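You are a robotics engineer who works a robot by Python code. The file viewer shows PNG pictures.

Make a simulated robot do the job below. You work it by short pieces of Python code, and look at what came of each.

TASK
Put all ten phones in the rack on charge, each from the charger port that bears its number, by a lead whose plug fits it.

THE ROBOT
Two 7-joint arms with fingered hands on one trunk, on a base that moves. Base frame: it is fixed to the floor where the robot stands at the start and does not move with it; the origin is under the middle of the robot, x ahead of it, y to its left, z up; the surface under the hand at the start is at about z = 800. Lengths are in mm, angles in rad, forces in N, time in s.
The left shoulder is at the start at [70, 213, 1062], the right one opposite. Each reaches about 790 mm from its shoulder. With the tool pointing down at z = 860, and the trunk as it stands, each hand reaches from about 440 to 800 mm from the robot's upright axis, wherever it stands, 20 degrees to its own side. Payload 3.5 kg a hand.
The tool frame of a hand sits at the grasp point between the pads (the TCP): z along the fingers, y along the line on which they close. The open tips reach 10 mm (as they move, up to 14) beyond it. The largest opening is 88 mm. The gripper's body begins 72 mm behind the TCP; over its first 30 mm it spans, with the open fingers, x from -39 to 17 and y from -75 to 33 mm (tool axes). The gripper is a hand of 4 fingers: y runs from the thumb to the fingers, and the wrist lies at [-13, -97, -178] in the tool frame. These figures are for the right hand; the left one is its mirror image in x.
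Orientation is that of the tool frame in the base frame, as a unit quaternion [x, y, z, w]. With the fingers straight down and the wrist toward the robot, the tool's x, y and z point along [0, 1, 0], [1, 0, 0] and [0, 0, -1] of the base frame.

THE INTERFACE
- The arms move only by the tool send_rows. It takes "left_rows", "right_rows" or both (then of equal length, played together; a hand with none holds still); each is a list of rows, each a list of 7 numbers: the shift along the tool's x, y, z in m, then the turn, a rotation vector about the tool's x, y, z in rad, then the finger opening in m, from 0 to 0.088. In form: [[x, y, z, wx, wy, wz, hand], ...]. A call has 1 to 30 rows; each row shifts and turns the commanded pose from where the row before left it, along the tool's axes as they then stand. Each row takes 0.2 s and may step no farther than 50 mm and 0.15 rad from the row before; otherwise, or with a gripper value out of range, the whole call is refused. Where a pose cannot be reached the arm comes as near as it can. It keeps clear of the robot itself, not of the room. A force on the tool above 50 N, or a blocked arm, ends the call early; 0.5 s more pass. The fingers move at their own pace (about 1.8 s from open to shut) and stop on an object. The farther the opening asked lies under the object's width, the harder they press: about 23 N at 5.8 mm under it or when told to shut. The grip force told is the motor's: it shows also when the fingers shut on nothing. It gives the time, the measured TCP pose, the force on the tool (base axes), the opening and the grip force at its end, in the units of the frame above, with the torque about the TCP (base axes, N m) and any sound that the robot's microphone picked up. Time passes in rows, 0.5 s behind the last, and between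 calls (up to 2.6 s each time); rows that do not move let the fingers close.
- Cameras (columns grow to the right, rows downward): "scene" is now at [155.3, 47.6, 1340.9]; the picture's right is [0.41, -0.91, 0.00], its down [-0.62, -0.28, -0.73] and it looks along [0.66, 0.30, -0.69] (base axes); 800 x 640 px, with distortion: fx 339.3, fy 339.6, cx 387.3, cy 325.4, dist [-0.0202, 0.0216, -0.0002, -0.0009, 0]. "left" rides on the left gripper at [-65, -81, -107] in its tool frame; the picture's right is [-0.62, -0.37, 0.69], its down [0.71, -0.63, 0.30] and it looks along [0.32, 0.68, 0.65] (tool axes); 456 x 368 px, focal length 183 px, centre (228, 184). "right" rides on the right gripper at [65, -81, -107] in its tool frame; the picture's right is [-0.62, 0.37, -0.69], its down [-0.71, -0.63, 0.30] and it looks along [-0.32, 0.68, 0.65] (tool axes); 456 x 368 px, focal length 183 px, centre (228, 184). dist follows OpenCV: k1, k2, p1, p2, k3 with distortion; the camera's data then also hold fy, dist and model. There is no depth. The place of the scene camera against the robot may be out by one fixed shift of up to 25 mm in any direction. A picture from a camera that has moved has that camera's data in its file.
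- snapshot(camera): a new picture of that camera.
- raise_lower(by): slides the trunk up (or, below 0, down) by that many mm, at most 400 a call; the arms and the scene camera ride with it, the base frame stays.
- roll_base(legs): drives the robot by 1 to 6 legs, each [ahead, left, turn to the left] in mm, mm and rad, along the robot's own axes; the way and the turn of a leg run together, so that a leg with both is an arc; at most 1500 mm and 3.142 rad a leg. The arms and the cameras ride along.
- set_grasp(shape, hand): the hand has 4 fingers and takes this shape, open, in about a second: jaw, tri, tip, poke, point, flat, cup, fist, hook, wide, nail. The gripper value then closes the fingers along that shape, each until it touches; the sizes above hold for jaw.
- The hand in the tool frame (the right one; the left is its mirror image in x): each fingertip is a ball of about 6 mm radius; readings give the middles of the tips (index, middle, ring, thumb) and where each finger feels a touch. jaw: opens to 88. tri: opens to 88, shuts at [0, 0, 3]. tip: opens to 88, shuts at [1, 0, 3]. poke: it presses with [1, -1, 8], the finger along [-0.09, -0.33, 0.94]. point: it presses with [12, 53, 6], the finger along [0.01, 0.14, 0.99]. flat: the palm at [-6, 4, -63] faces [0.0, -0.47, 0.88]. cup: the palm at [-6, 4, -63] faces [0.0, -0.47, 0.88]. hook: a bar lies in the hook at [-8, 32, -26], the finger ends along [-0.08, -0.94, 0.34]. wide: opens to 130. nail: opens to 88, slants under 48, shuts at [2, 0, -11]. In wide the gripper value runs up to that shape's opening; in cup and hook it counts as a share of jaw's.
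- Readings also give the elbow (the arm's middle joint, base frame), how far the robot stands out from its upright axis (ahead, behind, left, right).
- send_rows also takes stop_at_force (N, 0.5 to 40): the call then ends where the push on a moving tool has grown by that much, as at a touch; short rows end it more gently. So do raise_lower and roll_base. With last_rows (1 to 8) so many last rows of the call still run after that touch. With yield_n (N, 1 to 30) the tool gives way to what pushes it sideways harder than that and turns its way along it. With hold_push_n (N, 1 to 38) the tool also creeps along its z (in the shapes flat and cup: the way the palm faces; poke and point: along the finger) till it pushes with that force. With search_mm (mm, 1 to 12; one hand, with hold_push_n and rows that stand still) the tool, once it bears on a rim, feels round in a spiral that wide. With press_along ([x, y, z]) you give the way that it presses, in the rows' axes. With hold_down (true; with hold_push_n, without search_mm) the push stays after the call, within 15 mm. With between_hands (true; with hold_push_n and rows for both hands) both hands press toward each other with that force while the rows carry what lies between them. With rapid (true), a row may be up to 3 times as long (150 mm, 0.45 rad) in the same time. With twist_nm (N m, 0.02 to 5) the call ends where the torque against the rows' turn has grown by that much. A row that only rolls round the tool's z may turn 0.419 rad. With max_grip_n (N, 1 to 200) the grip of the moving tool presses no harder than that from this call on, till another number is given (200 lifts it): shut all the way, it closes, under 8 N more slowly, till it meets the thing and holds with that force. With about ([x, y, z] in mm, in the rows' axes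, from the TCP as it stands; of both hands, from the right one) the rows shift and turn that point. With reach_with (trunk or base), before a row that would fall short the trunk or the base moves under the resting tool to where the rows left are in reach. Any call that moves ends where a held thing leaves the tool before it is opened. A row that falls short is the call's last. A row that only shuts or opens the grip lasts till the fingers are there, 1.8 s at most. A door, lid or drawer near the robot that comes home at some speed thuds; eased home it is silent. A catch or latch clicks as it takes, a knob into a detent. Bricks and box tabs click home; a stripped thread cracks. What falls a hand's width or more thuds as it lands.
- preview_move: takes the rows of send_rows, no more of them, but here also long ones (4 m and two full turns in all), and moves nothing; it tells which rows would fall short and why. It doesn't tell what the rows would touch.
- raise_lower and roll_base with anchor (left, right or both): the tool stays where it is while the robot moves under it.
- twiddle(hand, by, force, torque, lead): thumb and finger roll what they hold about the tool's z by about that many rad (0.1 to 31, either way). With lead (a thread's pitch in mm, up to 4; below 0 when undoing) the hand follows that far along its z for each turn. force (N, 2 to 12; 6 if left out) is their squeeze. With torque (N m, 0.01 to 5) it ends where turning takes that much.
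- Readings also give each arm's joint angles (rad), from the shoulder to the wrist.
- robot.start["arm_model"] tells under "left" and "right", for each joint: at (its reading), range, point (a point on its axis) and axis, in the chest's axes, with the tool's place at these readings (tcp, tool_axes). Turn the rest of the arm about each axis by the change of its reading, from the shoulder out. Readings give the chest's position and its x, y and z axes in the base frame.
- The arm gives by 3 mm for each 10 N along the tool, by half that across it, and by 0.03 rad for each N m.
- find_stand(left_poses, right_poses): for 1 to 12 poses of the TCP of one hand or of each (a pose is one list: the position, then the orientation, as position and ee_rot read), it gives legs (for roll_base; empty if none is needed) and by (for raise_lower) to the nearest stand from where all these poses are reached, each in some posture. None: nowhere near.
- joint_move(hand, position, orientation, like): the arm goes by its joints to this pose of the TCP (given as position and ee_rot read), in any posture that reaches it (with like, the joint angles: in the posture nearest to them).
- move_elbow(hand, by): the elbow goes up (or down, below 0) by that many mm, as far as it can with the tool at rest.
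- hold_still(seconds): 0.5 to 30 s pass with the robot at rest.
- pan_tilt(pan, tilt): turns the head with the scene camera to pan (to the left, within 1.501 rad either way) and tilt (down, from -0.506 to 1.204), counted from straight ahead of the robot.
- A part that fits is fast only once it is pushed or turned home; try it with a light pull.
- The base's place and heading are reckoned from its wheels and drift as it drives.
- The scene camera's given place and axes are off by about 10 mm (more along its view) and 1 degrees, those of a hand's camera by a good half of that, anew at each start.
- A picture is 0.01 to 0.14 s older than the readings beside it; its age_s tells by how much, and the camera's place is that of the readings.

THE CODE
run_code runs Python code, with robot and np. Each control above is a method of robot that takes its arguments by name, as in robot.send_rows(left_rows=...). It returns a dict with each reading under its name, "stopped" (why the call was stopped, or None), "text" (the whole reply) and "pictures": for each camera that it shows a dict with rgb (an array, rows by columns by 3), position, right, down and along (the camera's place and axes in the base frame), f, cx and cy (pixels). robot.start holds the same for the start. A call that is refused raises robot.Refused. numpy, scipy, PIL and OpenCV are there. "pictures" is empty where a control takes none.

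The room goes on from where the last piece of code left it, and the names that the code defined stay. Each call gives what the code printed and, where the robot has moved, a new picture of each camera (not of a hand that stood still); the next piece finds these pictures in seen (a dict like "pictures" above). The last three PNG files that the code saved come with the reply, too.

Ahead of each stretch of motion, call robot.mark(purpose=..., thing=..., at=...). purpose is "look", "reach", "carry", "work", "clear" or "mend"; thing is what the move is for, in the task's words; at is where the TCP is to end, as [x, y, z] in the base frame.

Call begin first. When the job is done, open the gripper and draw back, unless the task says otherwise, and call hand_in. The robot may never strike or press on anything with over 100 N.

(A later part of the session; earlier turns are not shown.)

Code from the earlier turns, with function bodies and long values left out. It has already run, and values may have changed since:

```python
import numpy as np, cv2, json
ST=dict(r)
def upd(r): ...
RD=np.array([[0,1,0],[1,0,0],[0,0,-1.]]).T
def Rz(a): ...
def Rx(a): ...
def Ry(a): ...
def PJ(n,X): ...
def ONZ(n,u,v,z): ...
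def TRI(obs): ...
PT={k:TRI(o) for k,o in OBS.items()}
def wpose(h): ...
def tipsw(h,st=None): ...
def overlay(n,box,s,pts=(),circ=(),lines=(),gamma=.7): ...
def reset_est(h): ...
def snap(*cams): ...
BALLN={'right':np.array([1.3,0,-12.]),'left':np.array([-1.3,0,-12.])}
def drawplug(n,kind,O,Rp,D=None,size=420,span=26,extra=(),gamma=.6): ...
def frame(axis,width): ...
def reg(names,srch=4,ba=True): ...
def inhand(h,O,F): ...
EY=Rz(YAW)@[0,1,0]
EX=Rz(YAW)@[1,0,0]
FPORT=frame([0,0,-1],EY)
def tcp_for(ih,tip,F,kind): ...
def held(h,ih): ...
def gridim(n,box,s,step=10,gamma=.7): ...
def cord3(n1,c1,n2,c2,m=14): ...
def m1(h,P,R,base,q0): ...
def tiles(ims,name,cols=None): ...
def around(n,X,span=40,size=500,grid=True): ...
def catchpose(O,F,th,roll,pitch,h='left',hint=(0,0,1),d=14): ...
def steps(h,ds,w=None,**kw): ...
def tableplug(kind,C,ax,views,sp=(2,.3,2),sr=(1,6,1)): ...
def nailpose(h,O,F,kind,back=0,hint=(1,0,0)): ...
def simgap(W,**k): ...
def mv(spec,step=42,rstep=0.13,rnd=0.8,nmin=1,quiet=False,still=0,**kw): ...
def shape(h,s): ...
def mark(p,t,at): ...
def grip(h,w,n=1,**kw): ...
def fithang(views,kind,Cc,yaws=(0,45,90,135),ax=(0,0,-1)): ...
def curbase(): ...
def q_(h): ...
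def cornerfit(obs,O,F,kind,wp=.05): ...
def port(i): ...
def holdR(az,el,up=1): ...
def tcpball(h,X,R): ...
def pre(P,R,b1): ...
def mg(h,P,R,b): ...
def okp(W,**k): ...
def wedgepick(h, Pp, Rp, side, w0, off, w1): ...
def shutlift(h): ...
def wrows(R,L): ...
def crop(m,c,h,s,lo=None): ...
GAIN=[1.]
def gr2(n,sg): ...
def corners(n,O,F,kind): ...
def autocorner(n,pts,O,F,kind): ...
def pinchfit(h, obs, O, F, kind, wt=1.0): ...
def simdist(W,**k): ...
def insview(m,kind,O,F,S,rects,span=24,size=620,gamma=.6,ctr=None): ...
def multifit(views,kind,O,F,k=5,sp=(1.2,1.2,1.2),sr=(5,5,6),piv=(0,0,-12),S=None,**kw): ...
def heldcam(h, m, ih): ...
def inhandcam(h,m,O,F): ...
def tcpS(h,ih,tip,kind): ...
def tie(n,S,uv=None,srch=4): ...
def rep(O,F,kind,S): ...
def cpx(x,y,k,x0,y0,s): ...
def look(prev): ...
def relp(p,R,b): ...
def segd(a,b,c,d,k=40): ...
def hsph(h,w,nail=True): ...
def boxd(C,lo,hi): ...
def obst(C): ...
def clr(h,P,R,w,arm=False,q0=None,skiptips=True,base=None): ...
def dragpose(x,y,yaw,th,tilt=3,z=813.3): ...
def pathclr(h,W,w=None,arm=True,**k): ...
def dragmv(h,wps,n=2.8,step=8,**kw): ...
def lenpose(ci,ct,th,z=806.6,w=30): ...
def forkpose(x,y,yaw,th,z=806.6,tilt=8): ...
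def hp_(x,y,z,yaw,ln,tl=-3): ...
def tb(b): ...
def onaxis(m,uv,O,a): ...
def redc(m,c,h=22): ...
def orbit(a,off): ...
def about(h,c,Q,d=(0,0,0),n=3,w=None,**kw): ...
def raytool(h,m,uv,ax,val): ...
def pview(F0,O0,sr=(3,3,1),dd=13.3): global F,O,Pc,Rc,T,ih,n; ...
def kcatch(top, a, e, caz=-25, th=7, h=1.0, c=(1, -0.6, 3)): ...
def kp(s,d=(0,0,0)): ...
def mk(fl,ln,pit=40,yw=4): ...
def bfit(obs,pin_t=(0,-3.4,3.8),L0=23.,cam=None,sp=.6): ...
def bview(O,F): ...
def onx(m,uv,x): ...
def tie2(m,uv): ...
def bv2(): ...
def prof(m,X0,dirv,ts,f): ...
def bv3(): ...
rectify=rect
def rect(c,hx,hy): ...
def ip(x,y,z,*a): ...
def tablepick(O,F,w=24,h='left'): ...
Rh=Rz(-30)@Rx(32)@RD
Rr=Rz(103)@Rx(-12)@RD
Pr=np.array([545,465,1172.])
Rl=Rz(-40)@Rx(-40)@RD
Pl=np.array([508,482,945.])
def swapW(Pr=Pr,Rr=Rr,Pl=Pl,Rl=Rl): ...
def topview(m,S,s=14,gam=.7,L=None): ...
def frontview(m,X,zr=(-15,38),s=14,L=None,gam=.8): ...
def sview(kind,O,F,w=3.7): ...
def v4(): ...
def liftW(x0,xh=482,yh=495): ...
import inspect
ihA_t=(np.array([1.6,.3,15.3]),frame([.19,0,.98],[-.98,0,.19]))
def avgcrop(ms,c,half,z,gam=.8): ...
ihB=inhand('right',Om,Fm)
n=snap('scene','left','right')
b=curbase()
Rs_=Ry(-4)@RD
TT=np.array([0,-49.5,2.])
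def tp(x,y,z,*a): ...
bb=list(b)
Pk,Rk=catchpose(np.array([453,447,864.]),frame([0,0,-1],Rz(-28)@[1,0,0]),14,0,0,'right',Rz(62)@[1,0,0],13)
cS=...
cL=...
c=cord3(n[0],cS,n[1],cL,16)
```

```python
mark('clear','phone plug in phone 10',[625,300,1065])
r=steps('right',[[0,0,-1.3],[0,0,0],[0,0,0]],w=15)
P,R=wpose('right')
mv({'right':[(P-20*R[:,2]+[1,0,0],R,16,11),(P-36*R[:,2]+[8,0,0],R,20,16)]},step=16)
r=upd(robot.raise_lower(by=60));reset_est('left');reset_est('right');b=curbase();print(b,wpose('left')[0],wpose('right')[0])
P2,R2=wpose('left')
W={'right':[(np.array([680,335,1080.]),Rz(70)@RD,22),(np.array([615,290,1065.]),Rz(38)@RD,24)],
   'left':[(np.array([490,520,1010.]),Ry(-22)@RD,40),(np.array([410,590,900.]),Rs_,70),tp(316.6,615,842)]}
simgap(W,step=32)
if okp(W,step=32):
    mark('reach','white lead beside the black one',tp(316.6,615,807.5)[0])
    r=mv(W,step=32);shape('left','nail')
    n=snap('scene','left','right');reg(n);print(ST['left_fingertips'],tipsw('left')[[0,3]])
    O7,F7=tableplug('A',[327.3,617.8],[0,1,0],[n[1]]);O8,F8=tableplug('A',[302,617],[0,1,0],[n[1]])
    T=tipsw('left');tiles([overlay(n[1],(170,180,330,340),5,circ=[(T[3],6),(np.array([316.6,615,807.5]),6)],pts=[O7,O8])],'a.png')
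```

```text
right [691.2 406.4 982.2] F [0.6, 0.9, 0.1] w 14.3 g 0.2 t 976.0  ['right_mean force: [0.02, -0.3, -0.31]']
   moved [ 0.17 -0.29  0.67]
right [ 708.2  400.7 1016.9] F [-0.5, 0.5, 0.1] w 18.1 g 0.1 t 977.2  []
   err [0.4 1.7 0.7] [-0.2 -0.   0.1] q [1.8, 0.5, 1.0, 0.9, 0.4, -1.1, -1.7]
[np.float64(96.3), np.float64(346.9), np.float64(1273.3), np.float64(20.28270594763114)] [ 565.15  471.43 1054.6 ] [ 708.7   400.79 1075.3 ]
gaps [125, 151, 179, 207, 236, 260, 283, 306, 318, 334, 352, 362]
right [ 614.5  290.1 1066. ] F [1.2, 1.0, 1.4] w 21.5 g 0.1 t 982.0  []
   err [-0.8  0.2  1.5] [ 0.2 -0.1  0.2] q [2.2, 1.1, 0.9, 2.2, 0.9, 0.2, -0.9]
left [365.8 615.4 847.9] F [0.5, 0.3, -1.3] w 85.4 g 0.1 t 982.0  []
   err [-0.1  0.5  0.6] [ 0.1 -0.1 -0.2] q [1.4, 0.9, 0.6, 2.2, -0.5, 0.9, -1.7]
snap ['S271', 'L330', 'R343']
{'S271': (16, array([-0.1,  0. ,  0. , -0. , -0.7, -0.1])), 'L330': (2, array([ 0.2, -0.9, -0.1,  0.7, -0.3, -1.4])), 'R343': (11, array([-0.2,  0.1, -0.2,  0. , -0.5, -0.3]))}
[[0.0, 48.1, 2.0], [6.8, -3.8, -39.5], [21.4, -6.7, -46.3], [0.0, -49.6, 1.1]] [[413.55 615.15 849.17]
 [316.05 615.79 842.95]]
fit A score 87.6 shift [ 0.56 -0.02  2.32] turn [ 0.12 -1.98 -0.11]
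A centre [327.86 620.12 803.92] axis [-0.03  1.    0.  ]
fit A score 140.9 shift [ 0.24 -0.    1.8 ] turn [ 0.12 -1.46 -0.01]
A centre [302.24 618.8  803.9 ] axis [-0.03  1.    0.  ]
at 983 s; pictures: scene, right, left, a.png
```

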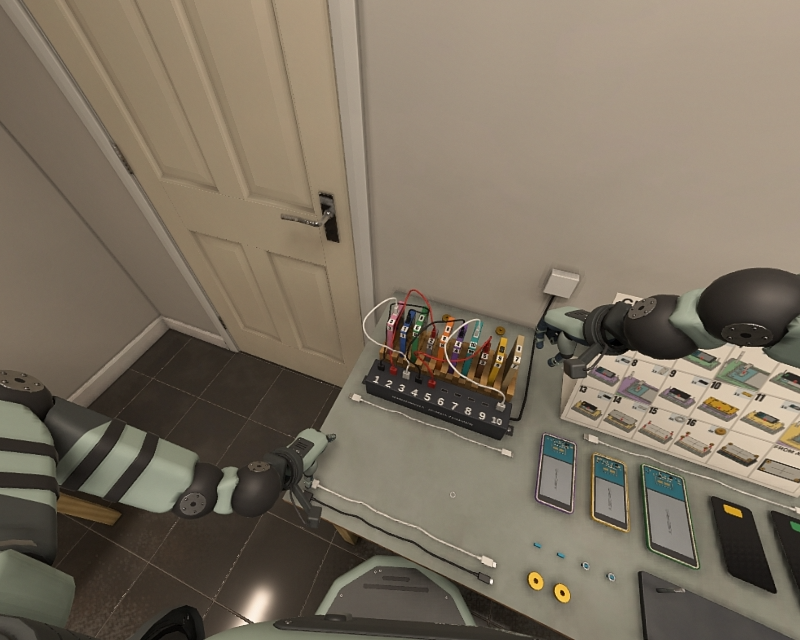

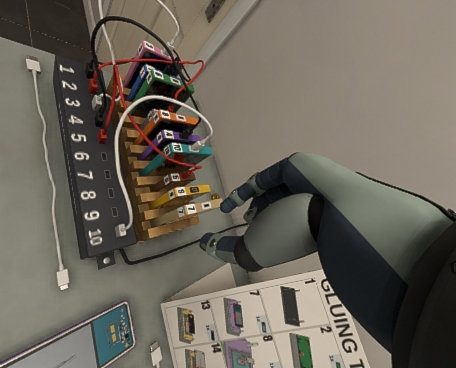

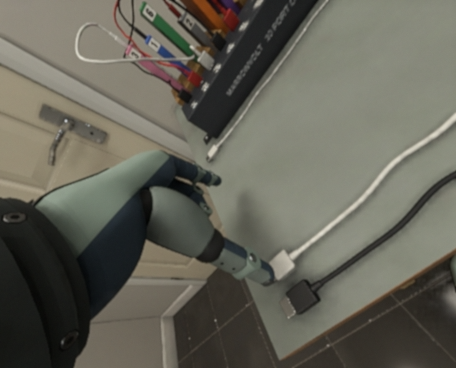

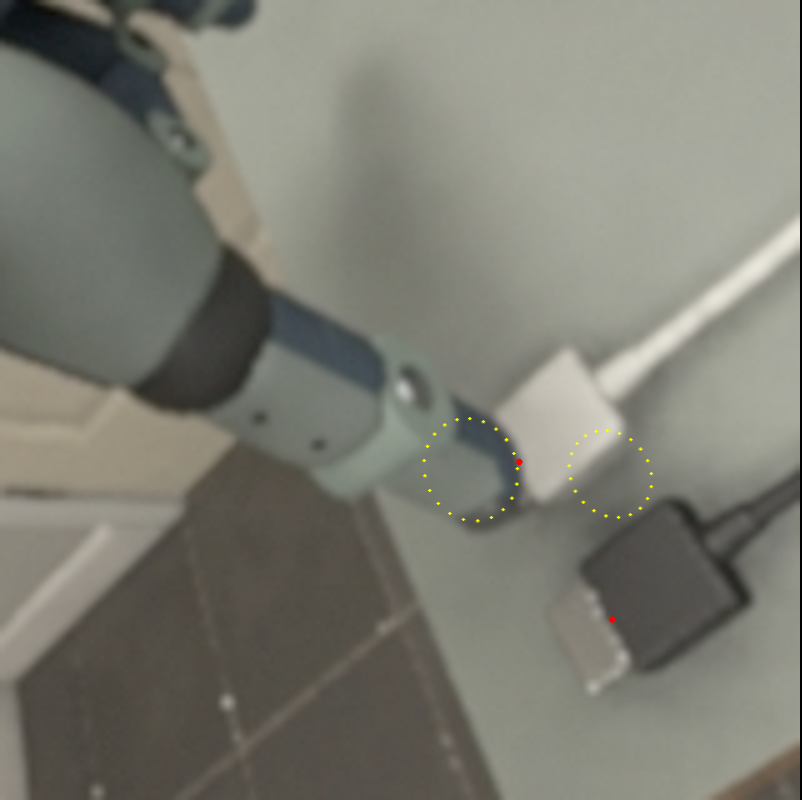

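```python
mark('work','white lead beside the black one',tp(360,615,807)[0])
mv({'left':[tp(317.3,616.3,818,14),tp(317.5,616.3,806.9,7),tp(360,615,806.9,13)]},step=14,rnd=.15);print(tipsw('left')[3])
Pp,Rp=nailpose('left',O8,F8,'A')
mark('reach','black lead for phone 9',Pp)
mv({'left':[(tp(354,616,826)[0],Rs_,88,12),(Pp+[22,0,32],Rp,60),(Pp+[-2,0,24],Rp,30,5)]},step=18,rnd=.4,still=2)
n=snap('scene','left');reg(n)
O8,F8=tableplug('A',O8-9.9*F8[:,2],F8[:,2],[n[1]],sp=(2.5,.3,2.5),sr=(1,8,1));print(tipsw('left')[[0,3]])
O7,F7=tableplug('A',[373,618],[0,1,0],[n[1]],sp=(3,.3,3),sr=(1,10,1))
tiles([drawplug(n[1],'A',O8,F8,size=450,span=50)],'a.png')
```

```text
left [409.8 615.1 811.8] F [0.6, 0.6, 2.2] w 80.8 g 0.0 t 985.0  ['left_touch: [-, -, -, [-1.1, -45.0, 7.7]]']
   err [ 1.2  0.4 -1.3] [0.1 0.4 0.3] q [1.3, 0.7, 0.7, 2.0, -0.2, 0.9, -1.4]
[365.81 614.03 806.48]
left [300.6 620.  823.4] F [-0.3, -1.3, 0.3] w 31.3 g 0.0 t 988.6  ['left_mean force: [0.07, 0.09, -0.21]']
   err [ 0.8 -0.3 -0.3] [-0.1 -0.4  0.2] q [1.2, 0.9, 0.5, 2.2, -0.8, 0.9, -1.9]
snap ['S272', 'L331']
{'S272': (16, array([-0.1,  0. ,  0.1,  0.1, -0.7,  0.2])), 'L331': (0, array([0., 0., 0., 0., 0., 0.]))}
fit A score 88.4 shift [-2.5   0.03 -0.7 ] turn [-0.07 -2.85  0.21]
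A centre [299.76 618.04 803.87] axis [-0.08  1.    0.  ]
[[321.74 619.6  834.47]
 [277.67 617.23 836.02]]
fit A score 61.5 shift [ 8.21 -0.06 -7.49] turn [ 0.06 22.43  0.07]
A centre [381.25 610.5  803.96] axis [0.38 0.92 0.  ]
at 989 s; pictures: scene, left, a.png
```

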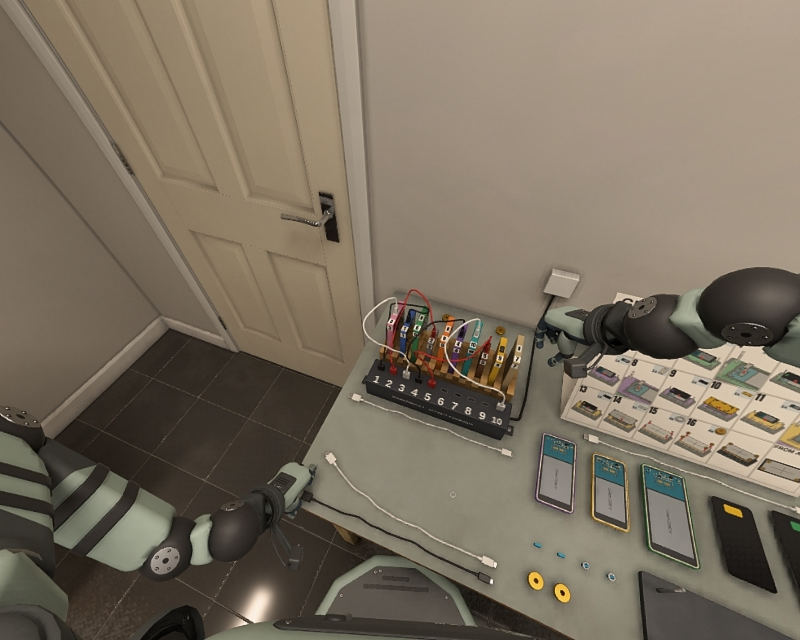

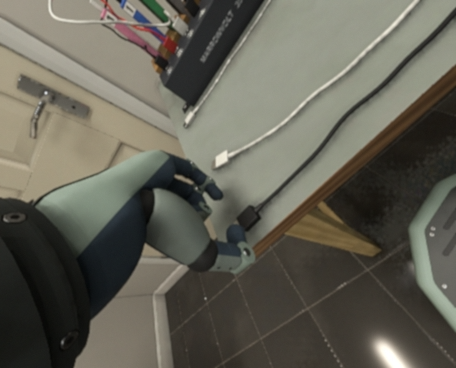

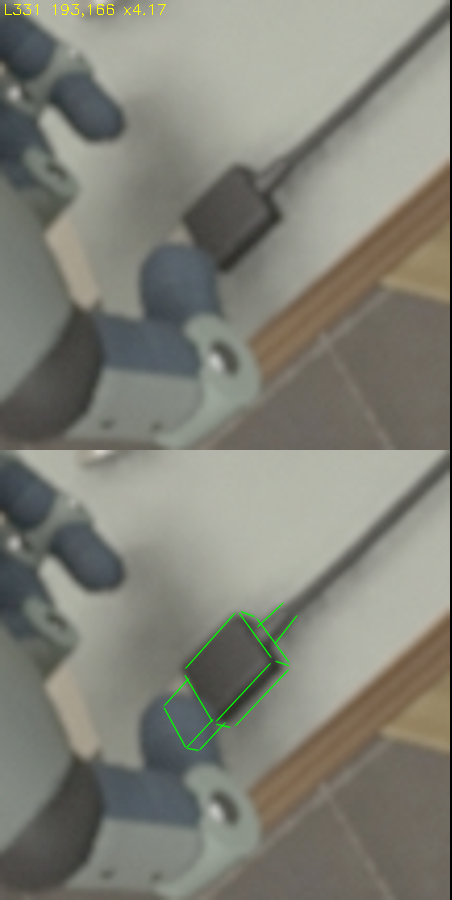

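```python
im=rectify(n[1],np.array([300,618,800.]),-EY,EX,(-30,70),(-35,35),s=9,gam=.8,lines=[((-30,-19),(70,-19)),((-30,0),(70,0))])
im2=rectify(n[1],np.array([300,618,807.5]),-EY,EX,(-25,25),(-20,20),s=14,gam=.6,lines=[((-9.9,-7.9),(9.9,-7.9)),((-9.9,7.9),(9.9,7.9)),((-9.9,-7.9),(-9.9,7.9)),((9.9,-7.9),(9.9,7.9))])
tiles([im,im2],'a.png');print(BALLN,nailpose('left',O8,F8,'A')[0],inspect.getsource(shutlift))
```

```text
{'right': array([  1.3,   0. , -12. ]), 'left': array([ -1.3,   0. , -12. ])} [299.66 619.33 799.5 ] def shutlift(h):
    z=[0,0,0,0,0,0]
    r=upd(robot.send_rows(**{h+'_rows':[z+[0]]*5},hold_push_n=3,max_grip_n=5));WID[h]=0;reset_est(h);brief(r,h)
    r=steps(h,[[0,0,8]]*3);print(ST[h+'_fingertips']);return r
at 989 s; pictures: a.png
```

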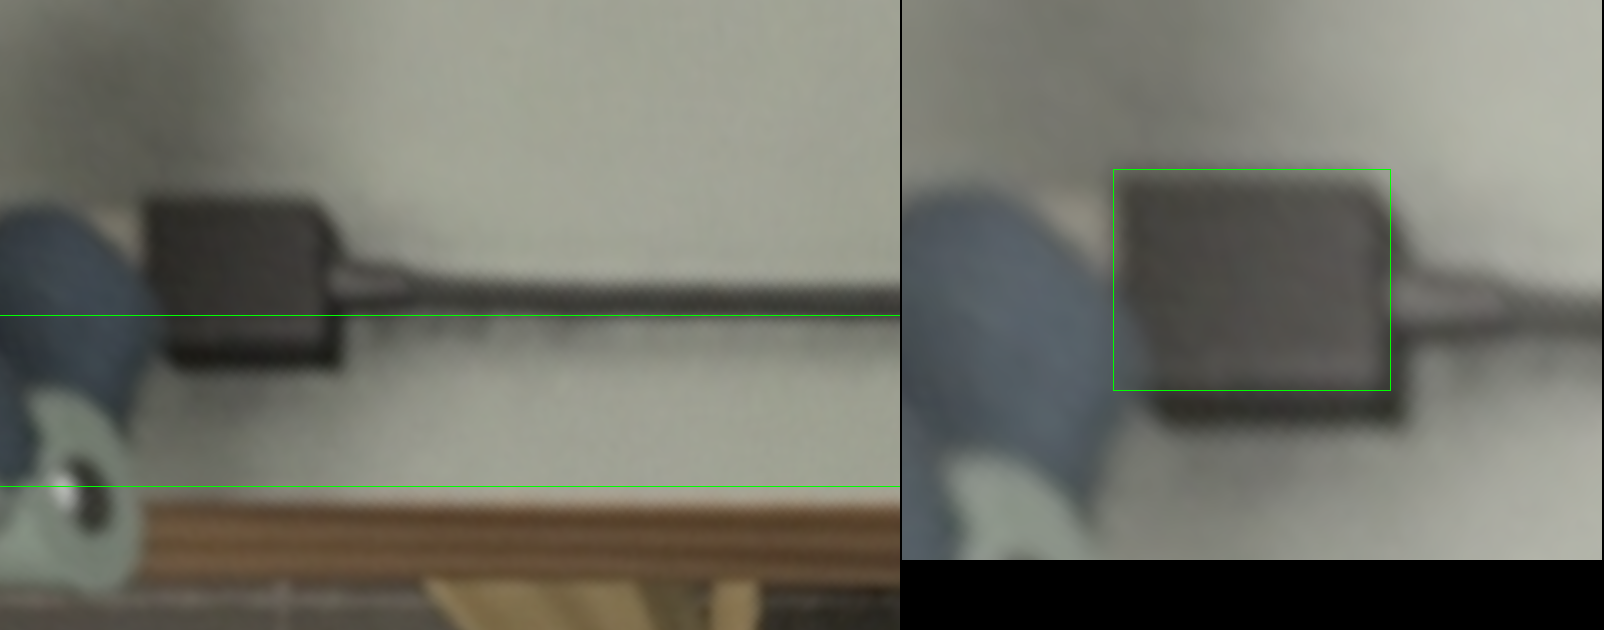

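```python
F8=frame([-.03,1,0],[1,0,0]);O8=np.array([301.6,618.3,803.9])+9.9*F8[:,2]
ok=tablepick(O8,F8)
F=frame([0,0,-1],Rz(-28)@[1,0,0]);O=np.array([453,447,864.])
Pk,Rk=catchpose(O,F,14,0,0,'right',Rz(62)@[1,0,0],13);Pq=Pk+Rk@[-44,0,-30]
WL=[(np.array([345,607,878.]),Rx(3)@RD,0),(np.array([412,545,985.]),Rz(-15)@Rx(18)@RD,0),(np.array([474,499,1100.]),Rh,0,30),(np.array([482,495,1165.]),Rh,0,9),(np.array([482,495,1205.]),Rh,0,16)]
W={'left':WL,'right':[(np.array([560,335,1010.]),Rz(44)@Rx(8)@RD,24)]}
print(ok,ST['left_width'],[m1('left',w[0],w[1],b,q_('left')) for w in WL])
if ok and ST['left_width']>9 and okp(W,step=36):
    mark('carry','black lead for phone 9',W['left'][-1][0]);mv(W,step=36)
    mark('reach','phone plug for phone 9',Pk)
    mv({'right':[(np.array([515,392,935.]),Rz(56)@Rx(8)@RD@Ry(8),24),(Pq,Rk,24,22)]},step=24,still=4)
    n=snap('scene','left','right');reg(n)
    tiles([around(m,O+[0,0,10],50,600) for m in n],'a.png')
```

```text
left [303.  619.1 794.4] F [-0.2, 0.9, 3.9] w 24.6 g 0.1 t 990.7  ['left_mean force: [-0.2, 0.64, 1.38]', 'left_touch: [[-4.8, 13.9, -4.8], -, -, -]']
[[320.3, 617.9, 805.6], [284.0, 616.3, 806.5]]
left [304.3 620.1 794.7] F [1.2, -0.5, 2.4] w 13.0 g 5.0 t 992.8  ['left_mean force: [1.02, 0.27, 2.68]', 'left_touch: [[-1.8, 8.3, -7.7], -, -, [-1.8, -8.8, -12.0]]']
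left [303.1 619.1 816.6] F [-0.8, -0.3, 0.0] w 12.6 g 5.0 t 993.8  ['left_touch: [[-1.8, 6.6, -9.7], -, -, [-1.8, -9.2, -11.3]]']
   moved [-1.21 -0.99 21.9 ]
[[-2.2, 10.5, -10.1], [7.7, -2.9, -47.7], [20.3, -5.0, -52.9], [-2.1, -13.2, -11.9]]
True 12.6 [0.14, 0.0, -8.0, -23.0, -34.0]
left [ 482.1  495.  1207.2] F [-0.3, 0.9, -0.4] w 12.5 g 4.7 t 999.4  ['left_touch: [[-2.2, 7.0, -10.7], -, -, [-2.4, -9.0, -12.2]]']
   err [ 0.1 -0.   2.5] [-0.1  0.1  0. ] q [2.5, 0.2, 1.3, 2.2, 1.2, 0.1, -0.6]
right [ 559.9  334.9 1010.4] F [0.4, -0.4, 0.0] w 21.5 g 0.0 t 999.4  []
   err [-0.2 -0.1  0.9] [-0.4  0.  -0.3] q [2.0, 1.0, 0.9, 2.2, 0.6, 0.3, -0.9]
right [498.7 423.2 897.6] F [1.2, 0.3, 0.7] w 21.5 g 0.1 t 1002.2  ['right_mean force: [0.12, 0.01, -0.06]']
   err [ 1.4  0.1 -1.2] [ 0.5  0.1 -0.4] q [1.6, 0.7, 0.9, 2.0, 0.2, 0.3, -1.2]
snap ['S273', 'L332', 'R344']
{'S273': (7, array([-0.1, -0. ,  0. ,  0.2, -0.6,  0.2])), 'L332': (4, array([-0.1,  0.1,  0. , -0.2, -0.2,  0. ])), 'R344': (6, array([-0. ,  0.1,  0. ,  0. ,  0.3,  0.5]))}
at 1002 s; pictures: scene, right, left, a.png
```

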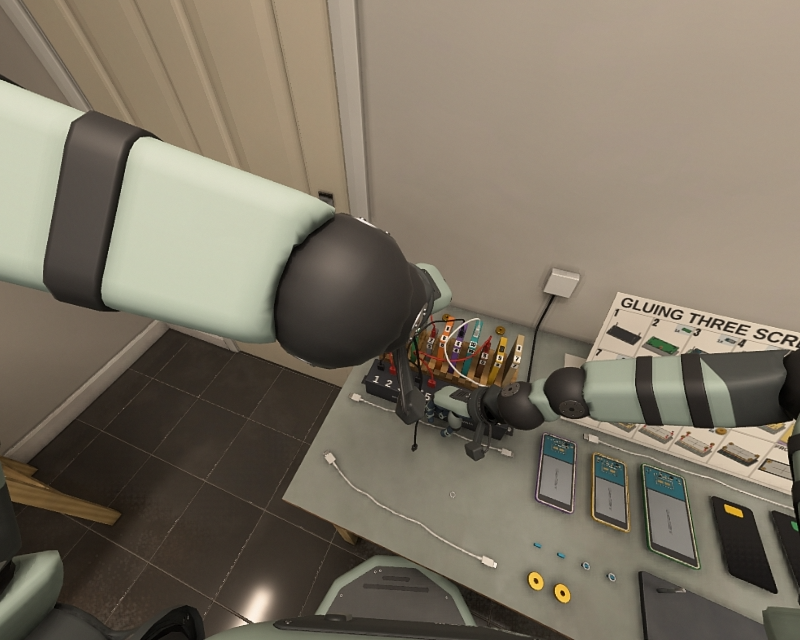

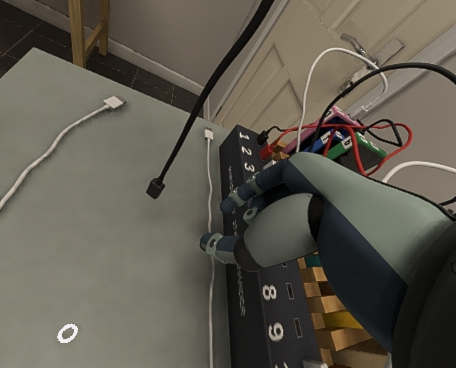

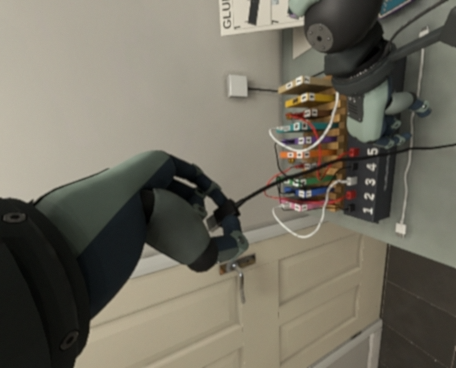

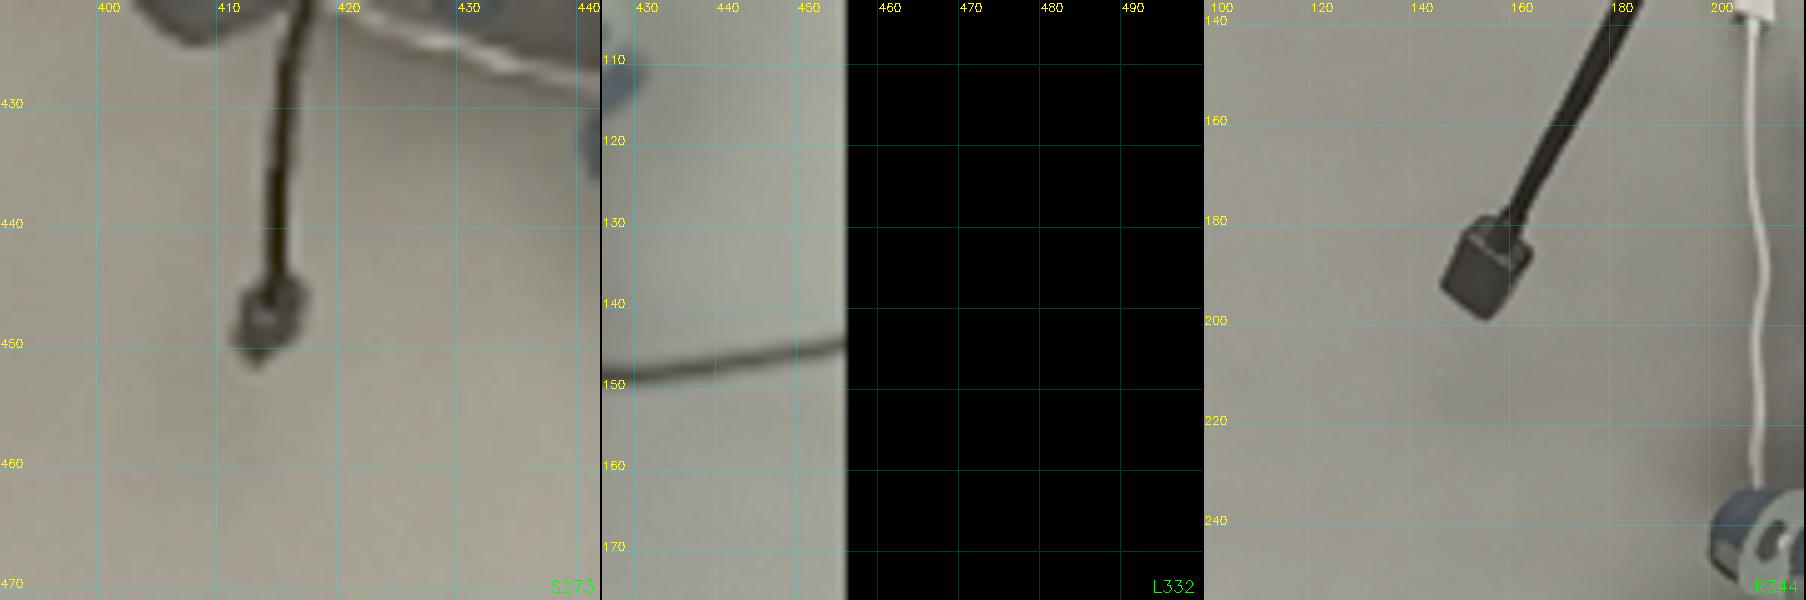

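```python
n0=n;n=snap('scene','right');reg(n)
Cc=TRI({n[0]:(414.7,446.7),n[1]:(158.3,183.5)});print(Cc,[PJ(m,Cc).round(1) for m in n])
GAIN[0]=1;O,F=fithang(n,'M',Cc-[0,0,9.5],yaws=(-40,-25,-10))
tiles([drawplug(m,'M',O,F,size=400,span=22,gamma=.6) for m in n]+[crop(n[1],(156,188),18,20)],'a.png')
```

```text
snap ['S274', 'R345']
{'S274': (7, array([-0.1, -0. ,  0. ,  0.2, -0.6,  0.2])), 'R345': (6, array([-0. ,  0.1,  0. ,  0. ,  0.3,  0.5]))}
[448.17 450.95 884.65] [array([414.7, 446.3]), array([157.3, 183.7])]
score 82 [448.8 451.1 866.5] axis [-0.03 -0.04 -1.  ] normal yaw 56
score 82 [448.8 450.8 867. ] axis [-0.01 -0.03 -1.  ] normal yaw 67
score 81 [448.7 450.8 867. ] axis [-0.01 -0.03 -1.  ] normal yaw 69
at 1002 s; pictures: a.png
```

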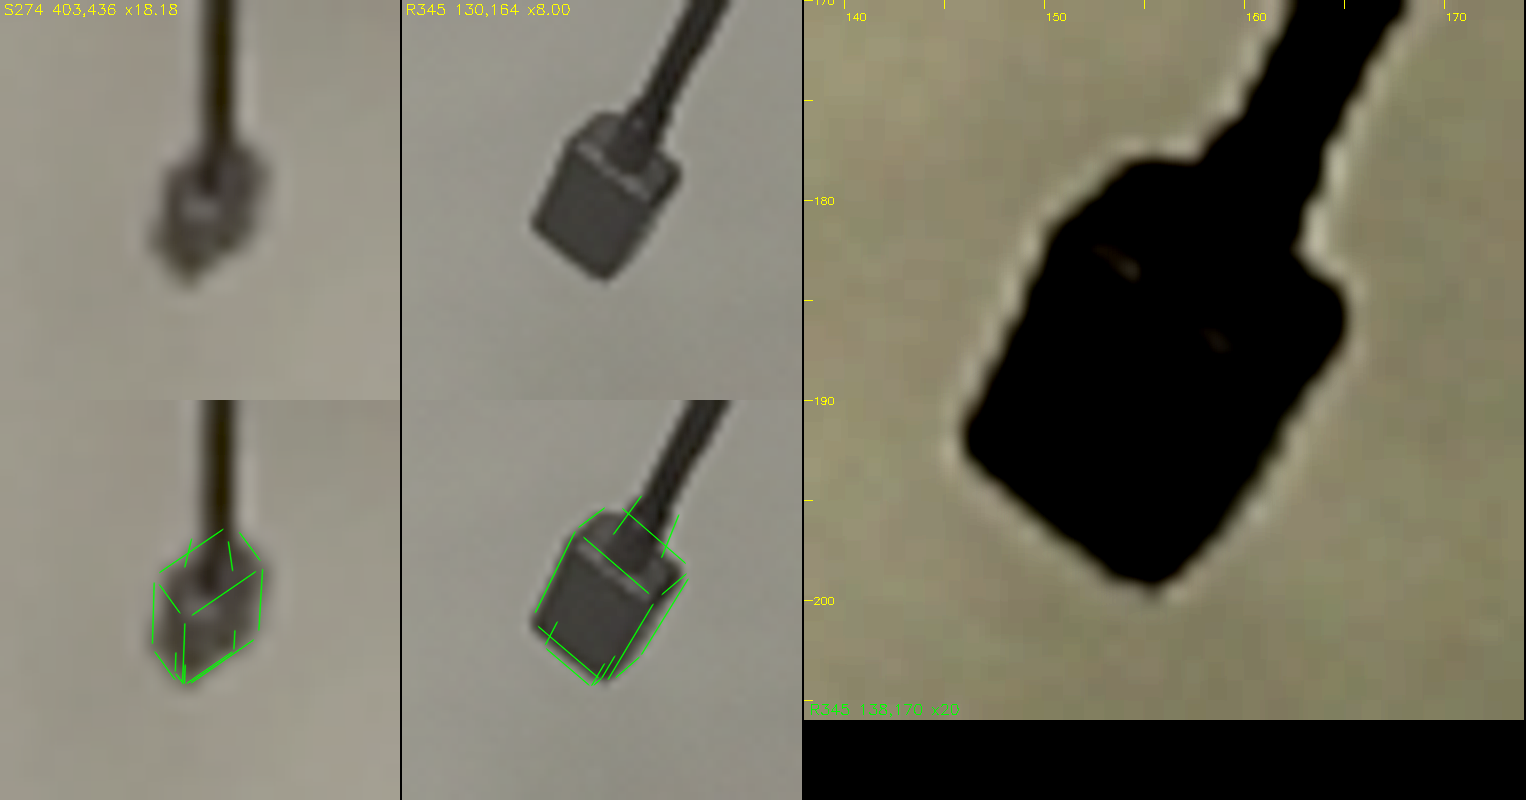

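```python
obs=autocorner(n[1],[((150.7,181.6),1),((154.3,177.9),1),((165.0,185.4),1),((161.3,189.6),1),((146.0,191.9),0),((155.2,199.6),0)],O,F,'M')+autocorner(n[0],[((412.2,445.3),1),((416,443.6),1),((417.5,445.7),1),((413.3,451.6),0),((411.5,449.5),0)],O,F,'M')
O,F=cornerfit(obs,O,F,'M',wp=.1);az=np.degrees(np.arctan2(F[1,1],F[0,1]))%180;print(O,F.T,'normal yaw',az)
O=O+[.1,-.1,0]
Pk,Rk=catchpose(O,F,14,0,0,'right',Rz(az)@[1,0,0],12)
mv({'right':[(Pk+Rk@[-18,0,-5],Rk,22),(Pk,Rk,18,7)]},step=16,still=3)
n=snap('scene','right');reg(n)
ih=inhand('right',O,F);print('pinch pt by old fit',ih[0]-12*ih[1][:,2],ST['right_fingertips'])
O,F=multifit(n,'M',O,F,k=4,sp=(1.,1.,1.),sr=(3,3,4));ih=inhand('right',O,F);print('pinch pt',ih[0]-12*ih[1][:,2])
tiles([drawplug(m,'M',O,F,size=400,span=22,gamma=.6) for m in n],'a.png')
```

```text
[(-1, 1, 1), (-1, -1, 1), (1, -1, 1), (1, 1, 1), (-1, 1, 0), (1, 1, 0)]
[(-1, -1, 1), (1, -1, 1), (1, 1, 1), (-1, 1, 0), (-1, -1, 0)]
rms 0.4
[448.76 451.18 866.45] [[ 0.86 -0.5  -0.  ]
 [-0.5  -0.86 -0.03]
 [ 0.01  0.02 -1.  ]] normal yaw 59.78332420844738
right [449.  450.  881.5] F [0.8, -0.3, -0.6] w 17.9 g 0.0 t 1004.9  ['right_mean force: [-0.01, -0.23, -0.22]']
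   err [-1.2 -0.8  0.6] [-0.7  0.2  0.4] q [1.5, 0.6, 0.9, 2.1, 0.2, 0.5, -1.2]
snap ['S275', 'R346']
{'S275': (8, array([-0.1,  0. ,  0.1,  0. , -0.7,  0.4])), 'R346': (3, array([ 0.4,  0.6, -0.7, -0.8,  0.5, -0.1]))}
in hand right [-2.96  0.66 14.69] axis [-0.24  0.01  0.97] width [-0.97 -0.01 -0.24]
pinch pt by old fit [-0.08  0.57  3.04] [[1.0, 14.5, 4.1], [-8.1, -2.9, -40.5], [-20.5, -6.2, -46.3], [0.9, -16.6, 3.4]]
44.0 tip [449.4 452.2 861.1] tilt [1.8 2.7] yaw -32.3
42.7 tip [449.4 452.2 861.5] tilt [3.1 3.6] yaw -31.3
41.0 tip [448.8 452.  861.7] tilt [1.3 2.8] yaw -36.3
40.5 tip [449.7 452.1 860.7] tilt [1.3 1.8] yaw -31.7
in hand right [-2.81  1.58 14.49] axis [-0.24  0.04  0.97] width [-0.97 -0.02 -0.24]
pinch pt [0.12 1.12 2.86]
at 1005 s; pictures: scene, right, a.png
```

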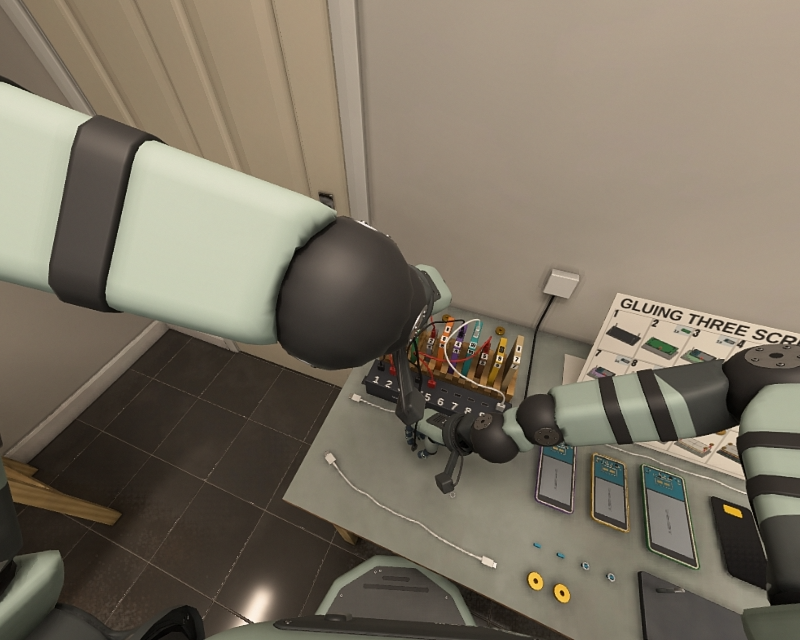

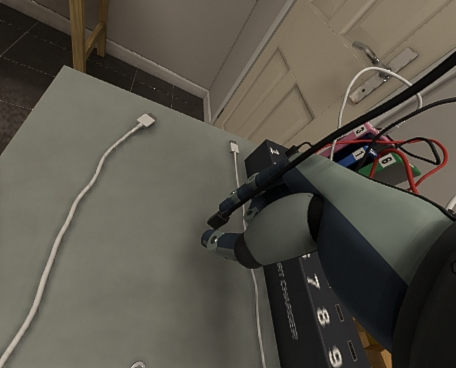

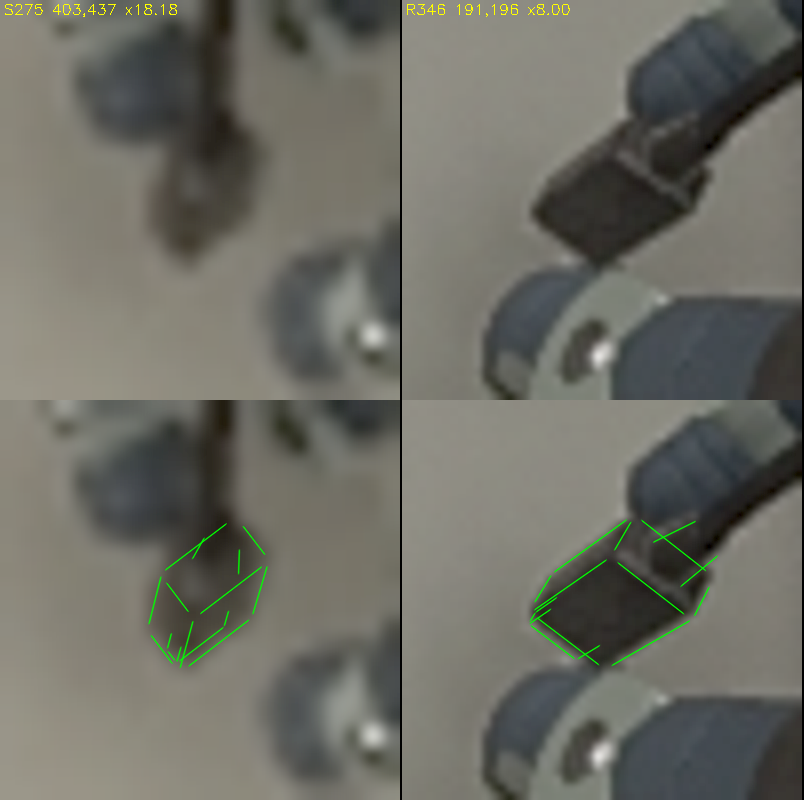

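```python
grip('right',0,1,max_grip_n=7);t_=np.array(ST['right_fingertips'])
ihB0=(np.array([-2.2,-1.8,14.7]),frame([-.24,0,.97],[-.97,0,-.24]));b=curbase()
W=swapW();simgap(W,step=34)
if t_[0,1]-t_[3,1]>13 and okp(W,step=34):
    mark('carry','black lead for phone 9',W['left'][-1][0]);r=mv(W,step=34)
    n=snap('scene','left','right');reg(n);print(ST['right_fingertips'])
    O,F=held('right',ihB0)
    tiles([around(n[0],np.array([510,470,1060.]),150,600,False),drawplug(n[2],'M',O,F,size=300,span=22,gamma=.6)],'a.png')
```

```text
right [449.  449.9 881.4] F [-0.2, -0.4, 1.1] w 3.5 g 6.8 t 1006.4  ['right_mean force: [-0.02, -0.13, 0.06]', 'right_touch: [[1.0, 3.2, 2.8], -, -, [0.1, -4.2, 1.9]]']
   tips [[0.1, 7.5, 3.5], [-6.7, -2.6, -44.2], [-21.2, -6.0, -49.8], [-0.4, -7.8, 2.1]]
gaps [157, 151, 149, 141, 124, 104, 102, 110, 109, 97, 100, 107, 114]
right [ 543.7  463.6 1170.9] F [-0.1, 0.1, -0.4] w 2.7 g 7.0 t 1010.2  ['right_touch: [[0.6, 2.8, 2.6], -, -, [1.0, -4.0, 3.4]]']
   err [-1.7 -1.7 -1.4] [ 0.2 -0.1 -0.2] q [2.3, 0.6, 1.1, 2.0, 0.6, -0.3, -1.5]
left [509.  482.7 947. ] F [0.1, -0.2, -0.2] w 12.2 g 4.4 t 1010.2  ['left_touch: [[-2.4, 6.8, -10.9], -, -, [-3.0, -9.8, -11.8]]']
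   err [1.3 1.  2.6] [-0.1 -0.3  0.3] q [1.4, 0.5, 1.2, 1.4, 0.4, -0.5, -1.2]
snap ['S276', 'L333', 'R347']
{'S276': (12, array([-0.1,  0. ,  0.1,  0.1, -0.5,  0.4])), 'L333': (5, array([-0.8, -0.5,  0.3,  0.6, -1.1,  0.1])), 'R347': (4, array([ 0.1,  0.1, -0.1, -0.2,  0. , -0.2]))}
[[0.4, 6.0, 2.8], [-7.1, -1.2, -48.9], [-20.7, -3.9, -55.4], [-0.4, -7.8, 2.1]]
at 1010 s; pictures: scene, right, left, a.png
```

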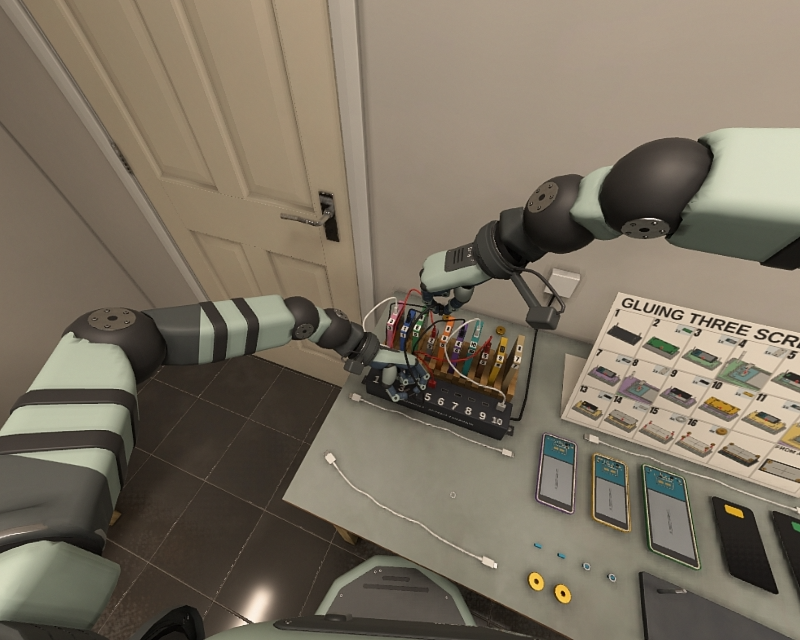

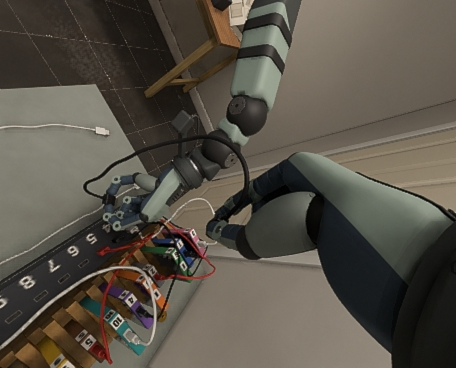

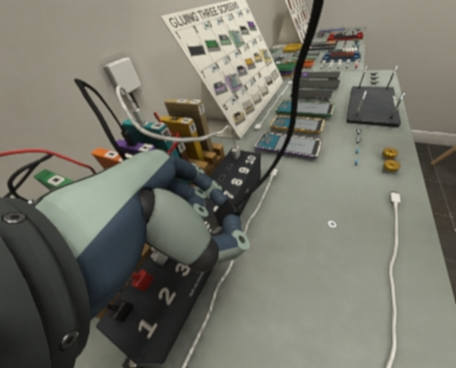

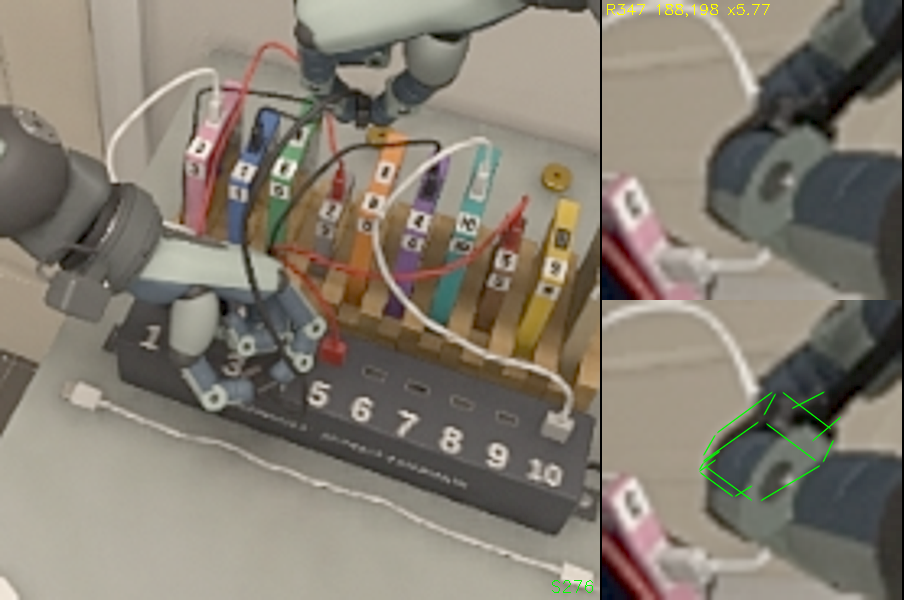

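```python
F=frame([0,0,-1],Rz(106)@[1,0,0]);O=np.array([493,478,880.])
Pk,Rk=catchpose(O,F,14,0,0,'left',Rz(16)@[1,0,0],12.5);Pq=Pk+Rk@[52,-4,-30]
W={'left':[(np.array([500,522,945.]),Rz(-15)@Rx(-25)@RD,60),(Pq,Rk,26)]}
assert okp(W,step=20,rstep=.11)
mark('reach','charger plug for port 9',Pk);shape('left','tip')
r=mv(W,step=20,rstep=.11);upd(robot.hold_still(seconds=4))
n=snap('scene','left','right');reg(n)
tiles([around(m,O+[0,0,15],50,600) for m in n],'a.png')
```

```text
left [472.9 533.7 911.5] F [-0.1, 0.1, 0.1] w 28.4 g 5.2 t 1014.0  []
   err [-0.2  1.  -1. ] [0.  0.1 0. ] q [1.4, 0.6, 1.2, 2.1, 0.7, 0.9, -0.4]
snap ['S277', 'L334', 'R348']
{'S277': (14, array([-0.1,  0. ,  0.1,  0.1, -0.6,  0.4])), 'L334': (8, array([ 0.3, -0.1,  0.4,  0.1, -0.1,  0.5])), 'R348': (8, array([ 0.1, -0.2, -0. ,  0.3,  0.2,  0.2]))}
at 1018 s; pictures: scene, left, a.png
```

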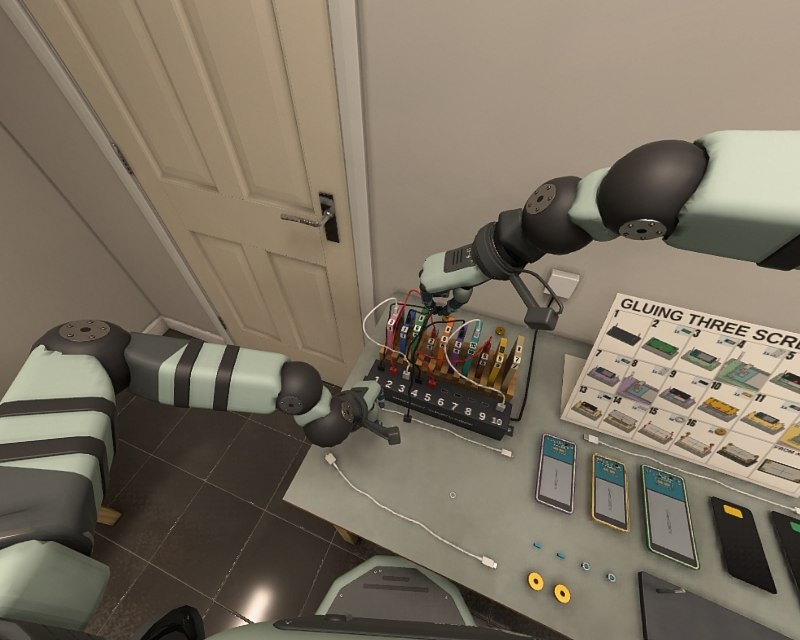

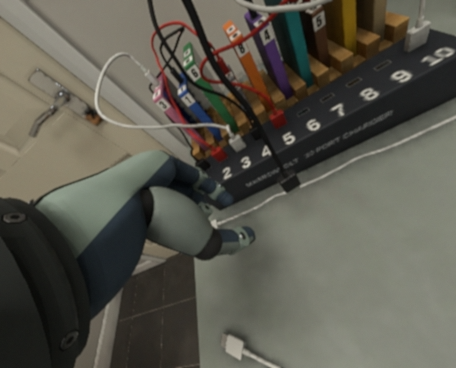

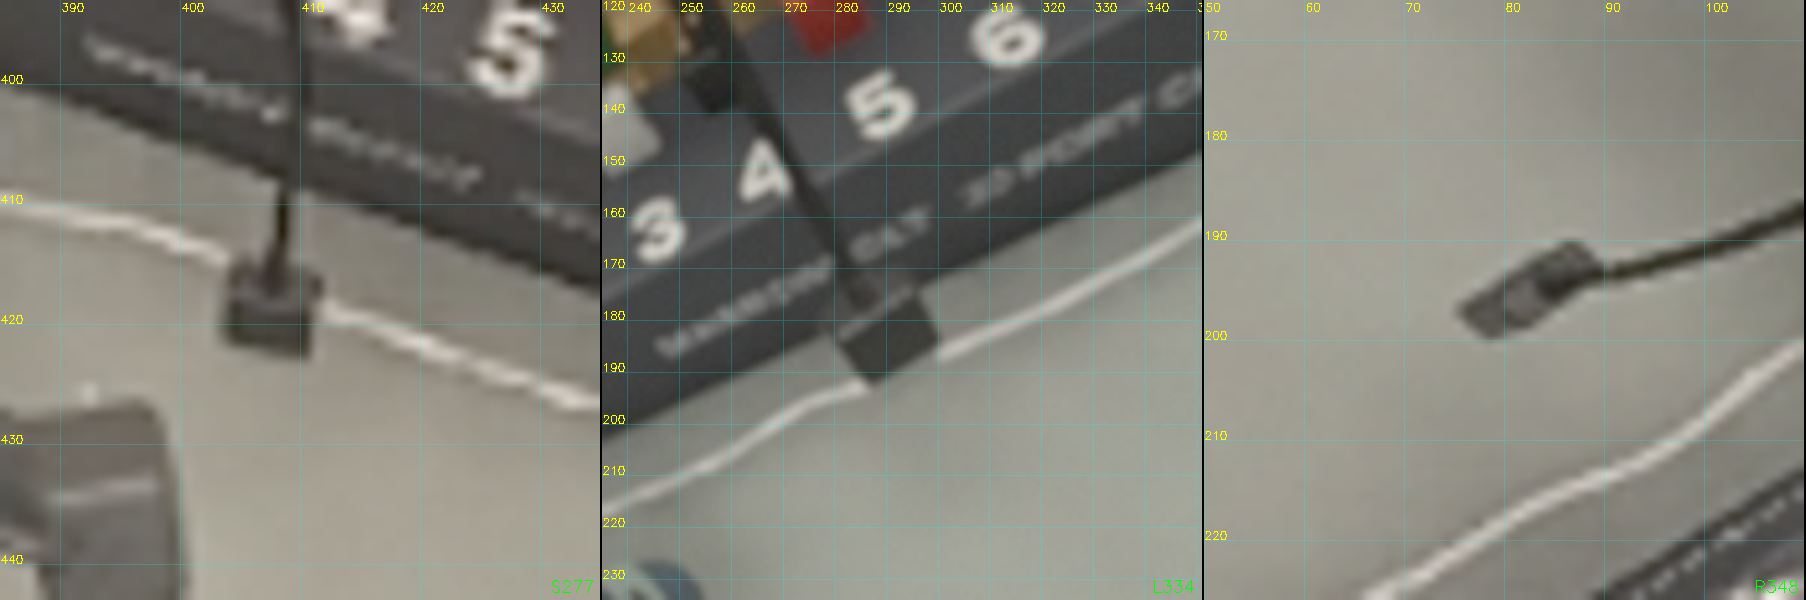

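```python
n=snap('scene','left','right');reg(n)
Cc=TRI({n[0]:(407.6,418.6),n[1]:(288.8,181),n[2]:(82.3,195)});print(Cc,[PJ(m,Cc).round(1) for m in n])
GAIN[0]=1.2;O,F=fithang(n,'A',Cc,yaws=(-90,-80,-65))
tiles([drawplug(m,'A',O,F,size=400,span=24,gamma=.6) for m in n],'a.png')
```

```text
snap ['S278', 'L335', 'R349']
{'S278': (14, array([-0.1,  0. ,  0.1,  0.1, -0.5,  0.4])), 'L335': (8, array([ 0.3, -0.1,  0.3,  0. , -0.1,  0.4])), 'R349': (8, array([ 0.1, -0.2, -0. ,  0.3,  0.2,  0.2]))}
[491.96 482.82 893.49] [array([407.7, 418.7]), array([289.1, 181. ]), array([ 82.8, 195. ])]
score 124 [493.9 483.7 882.5] axis [ 0.13  0.03 -0.99] normal yaw 9
score 121 [493.9 483.7 882.5] axis [ 0.13  0.03 -0.99] normal yaw 8
score 121 [493.9 483.7 882.6] axis [ 0.13  0.03 -0.99] normal yaw 8
at 1018 s; pictures: a.png
```

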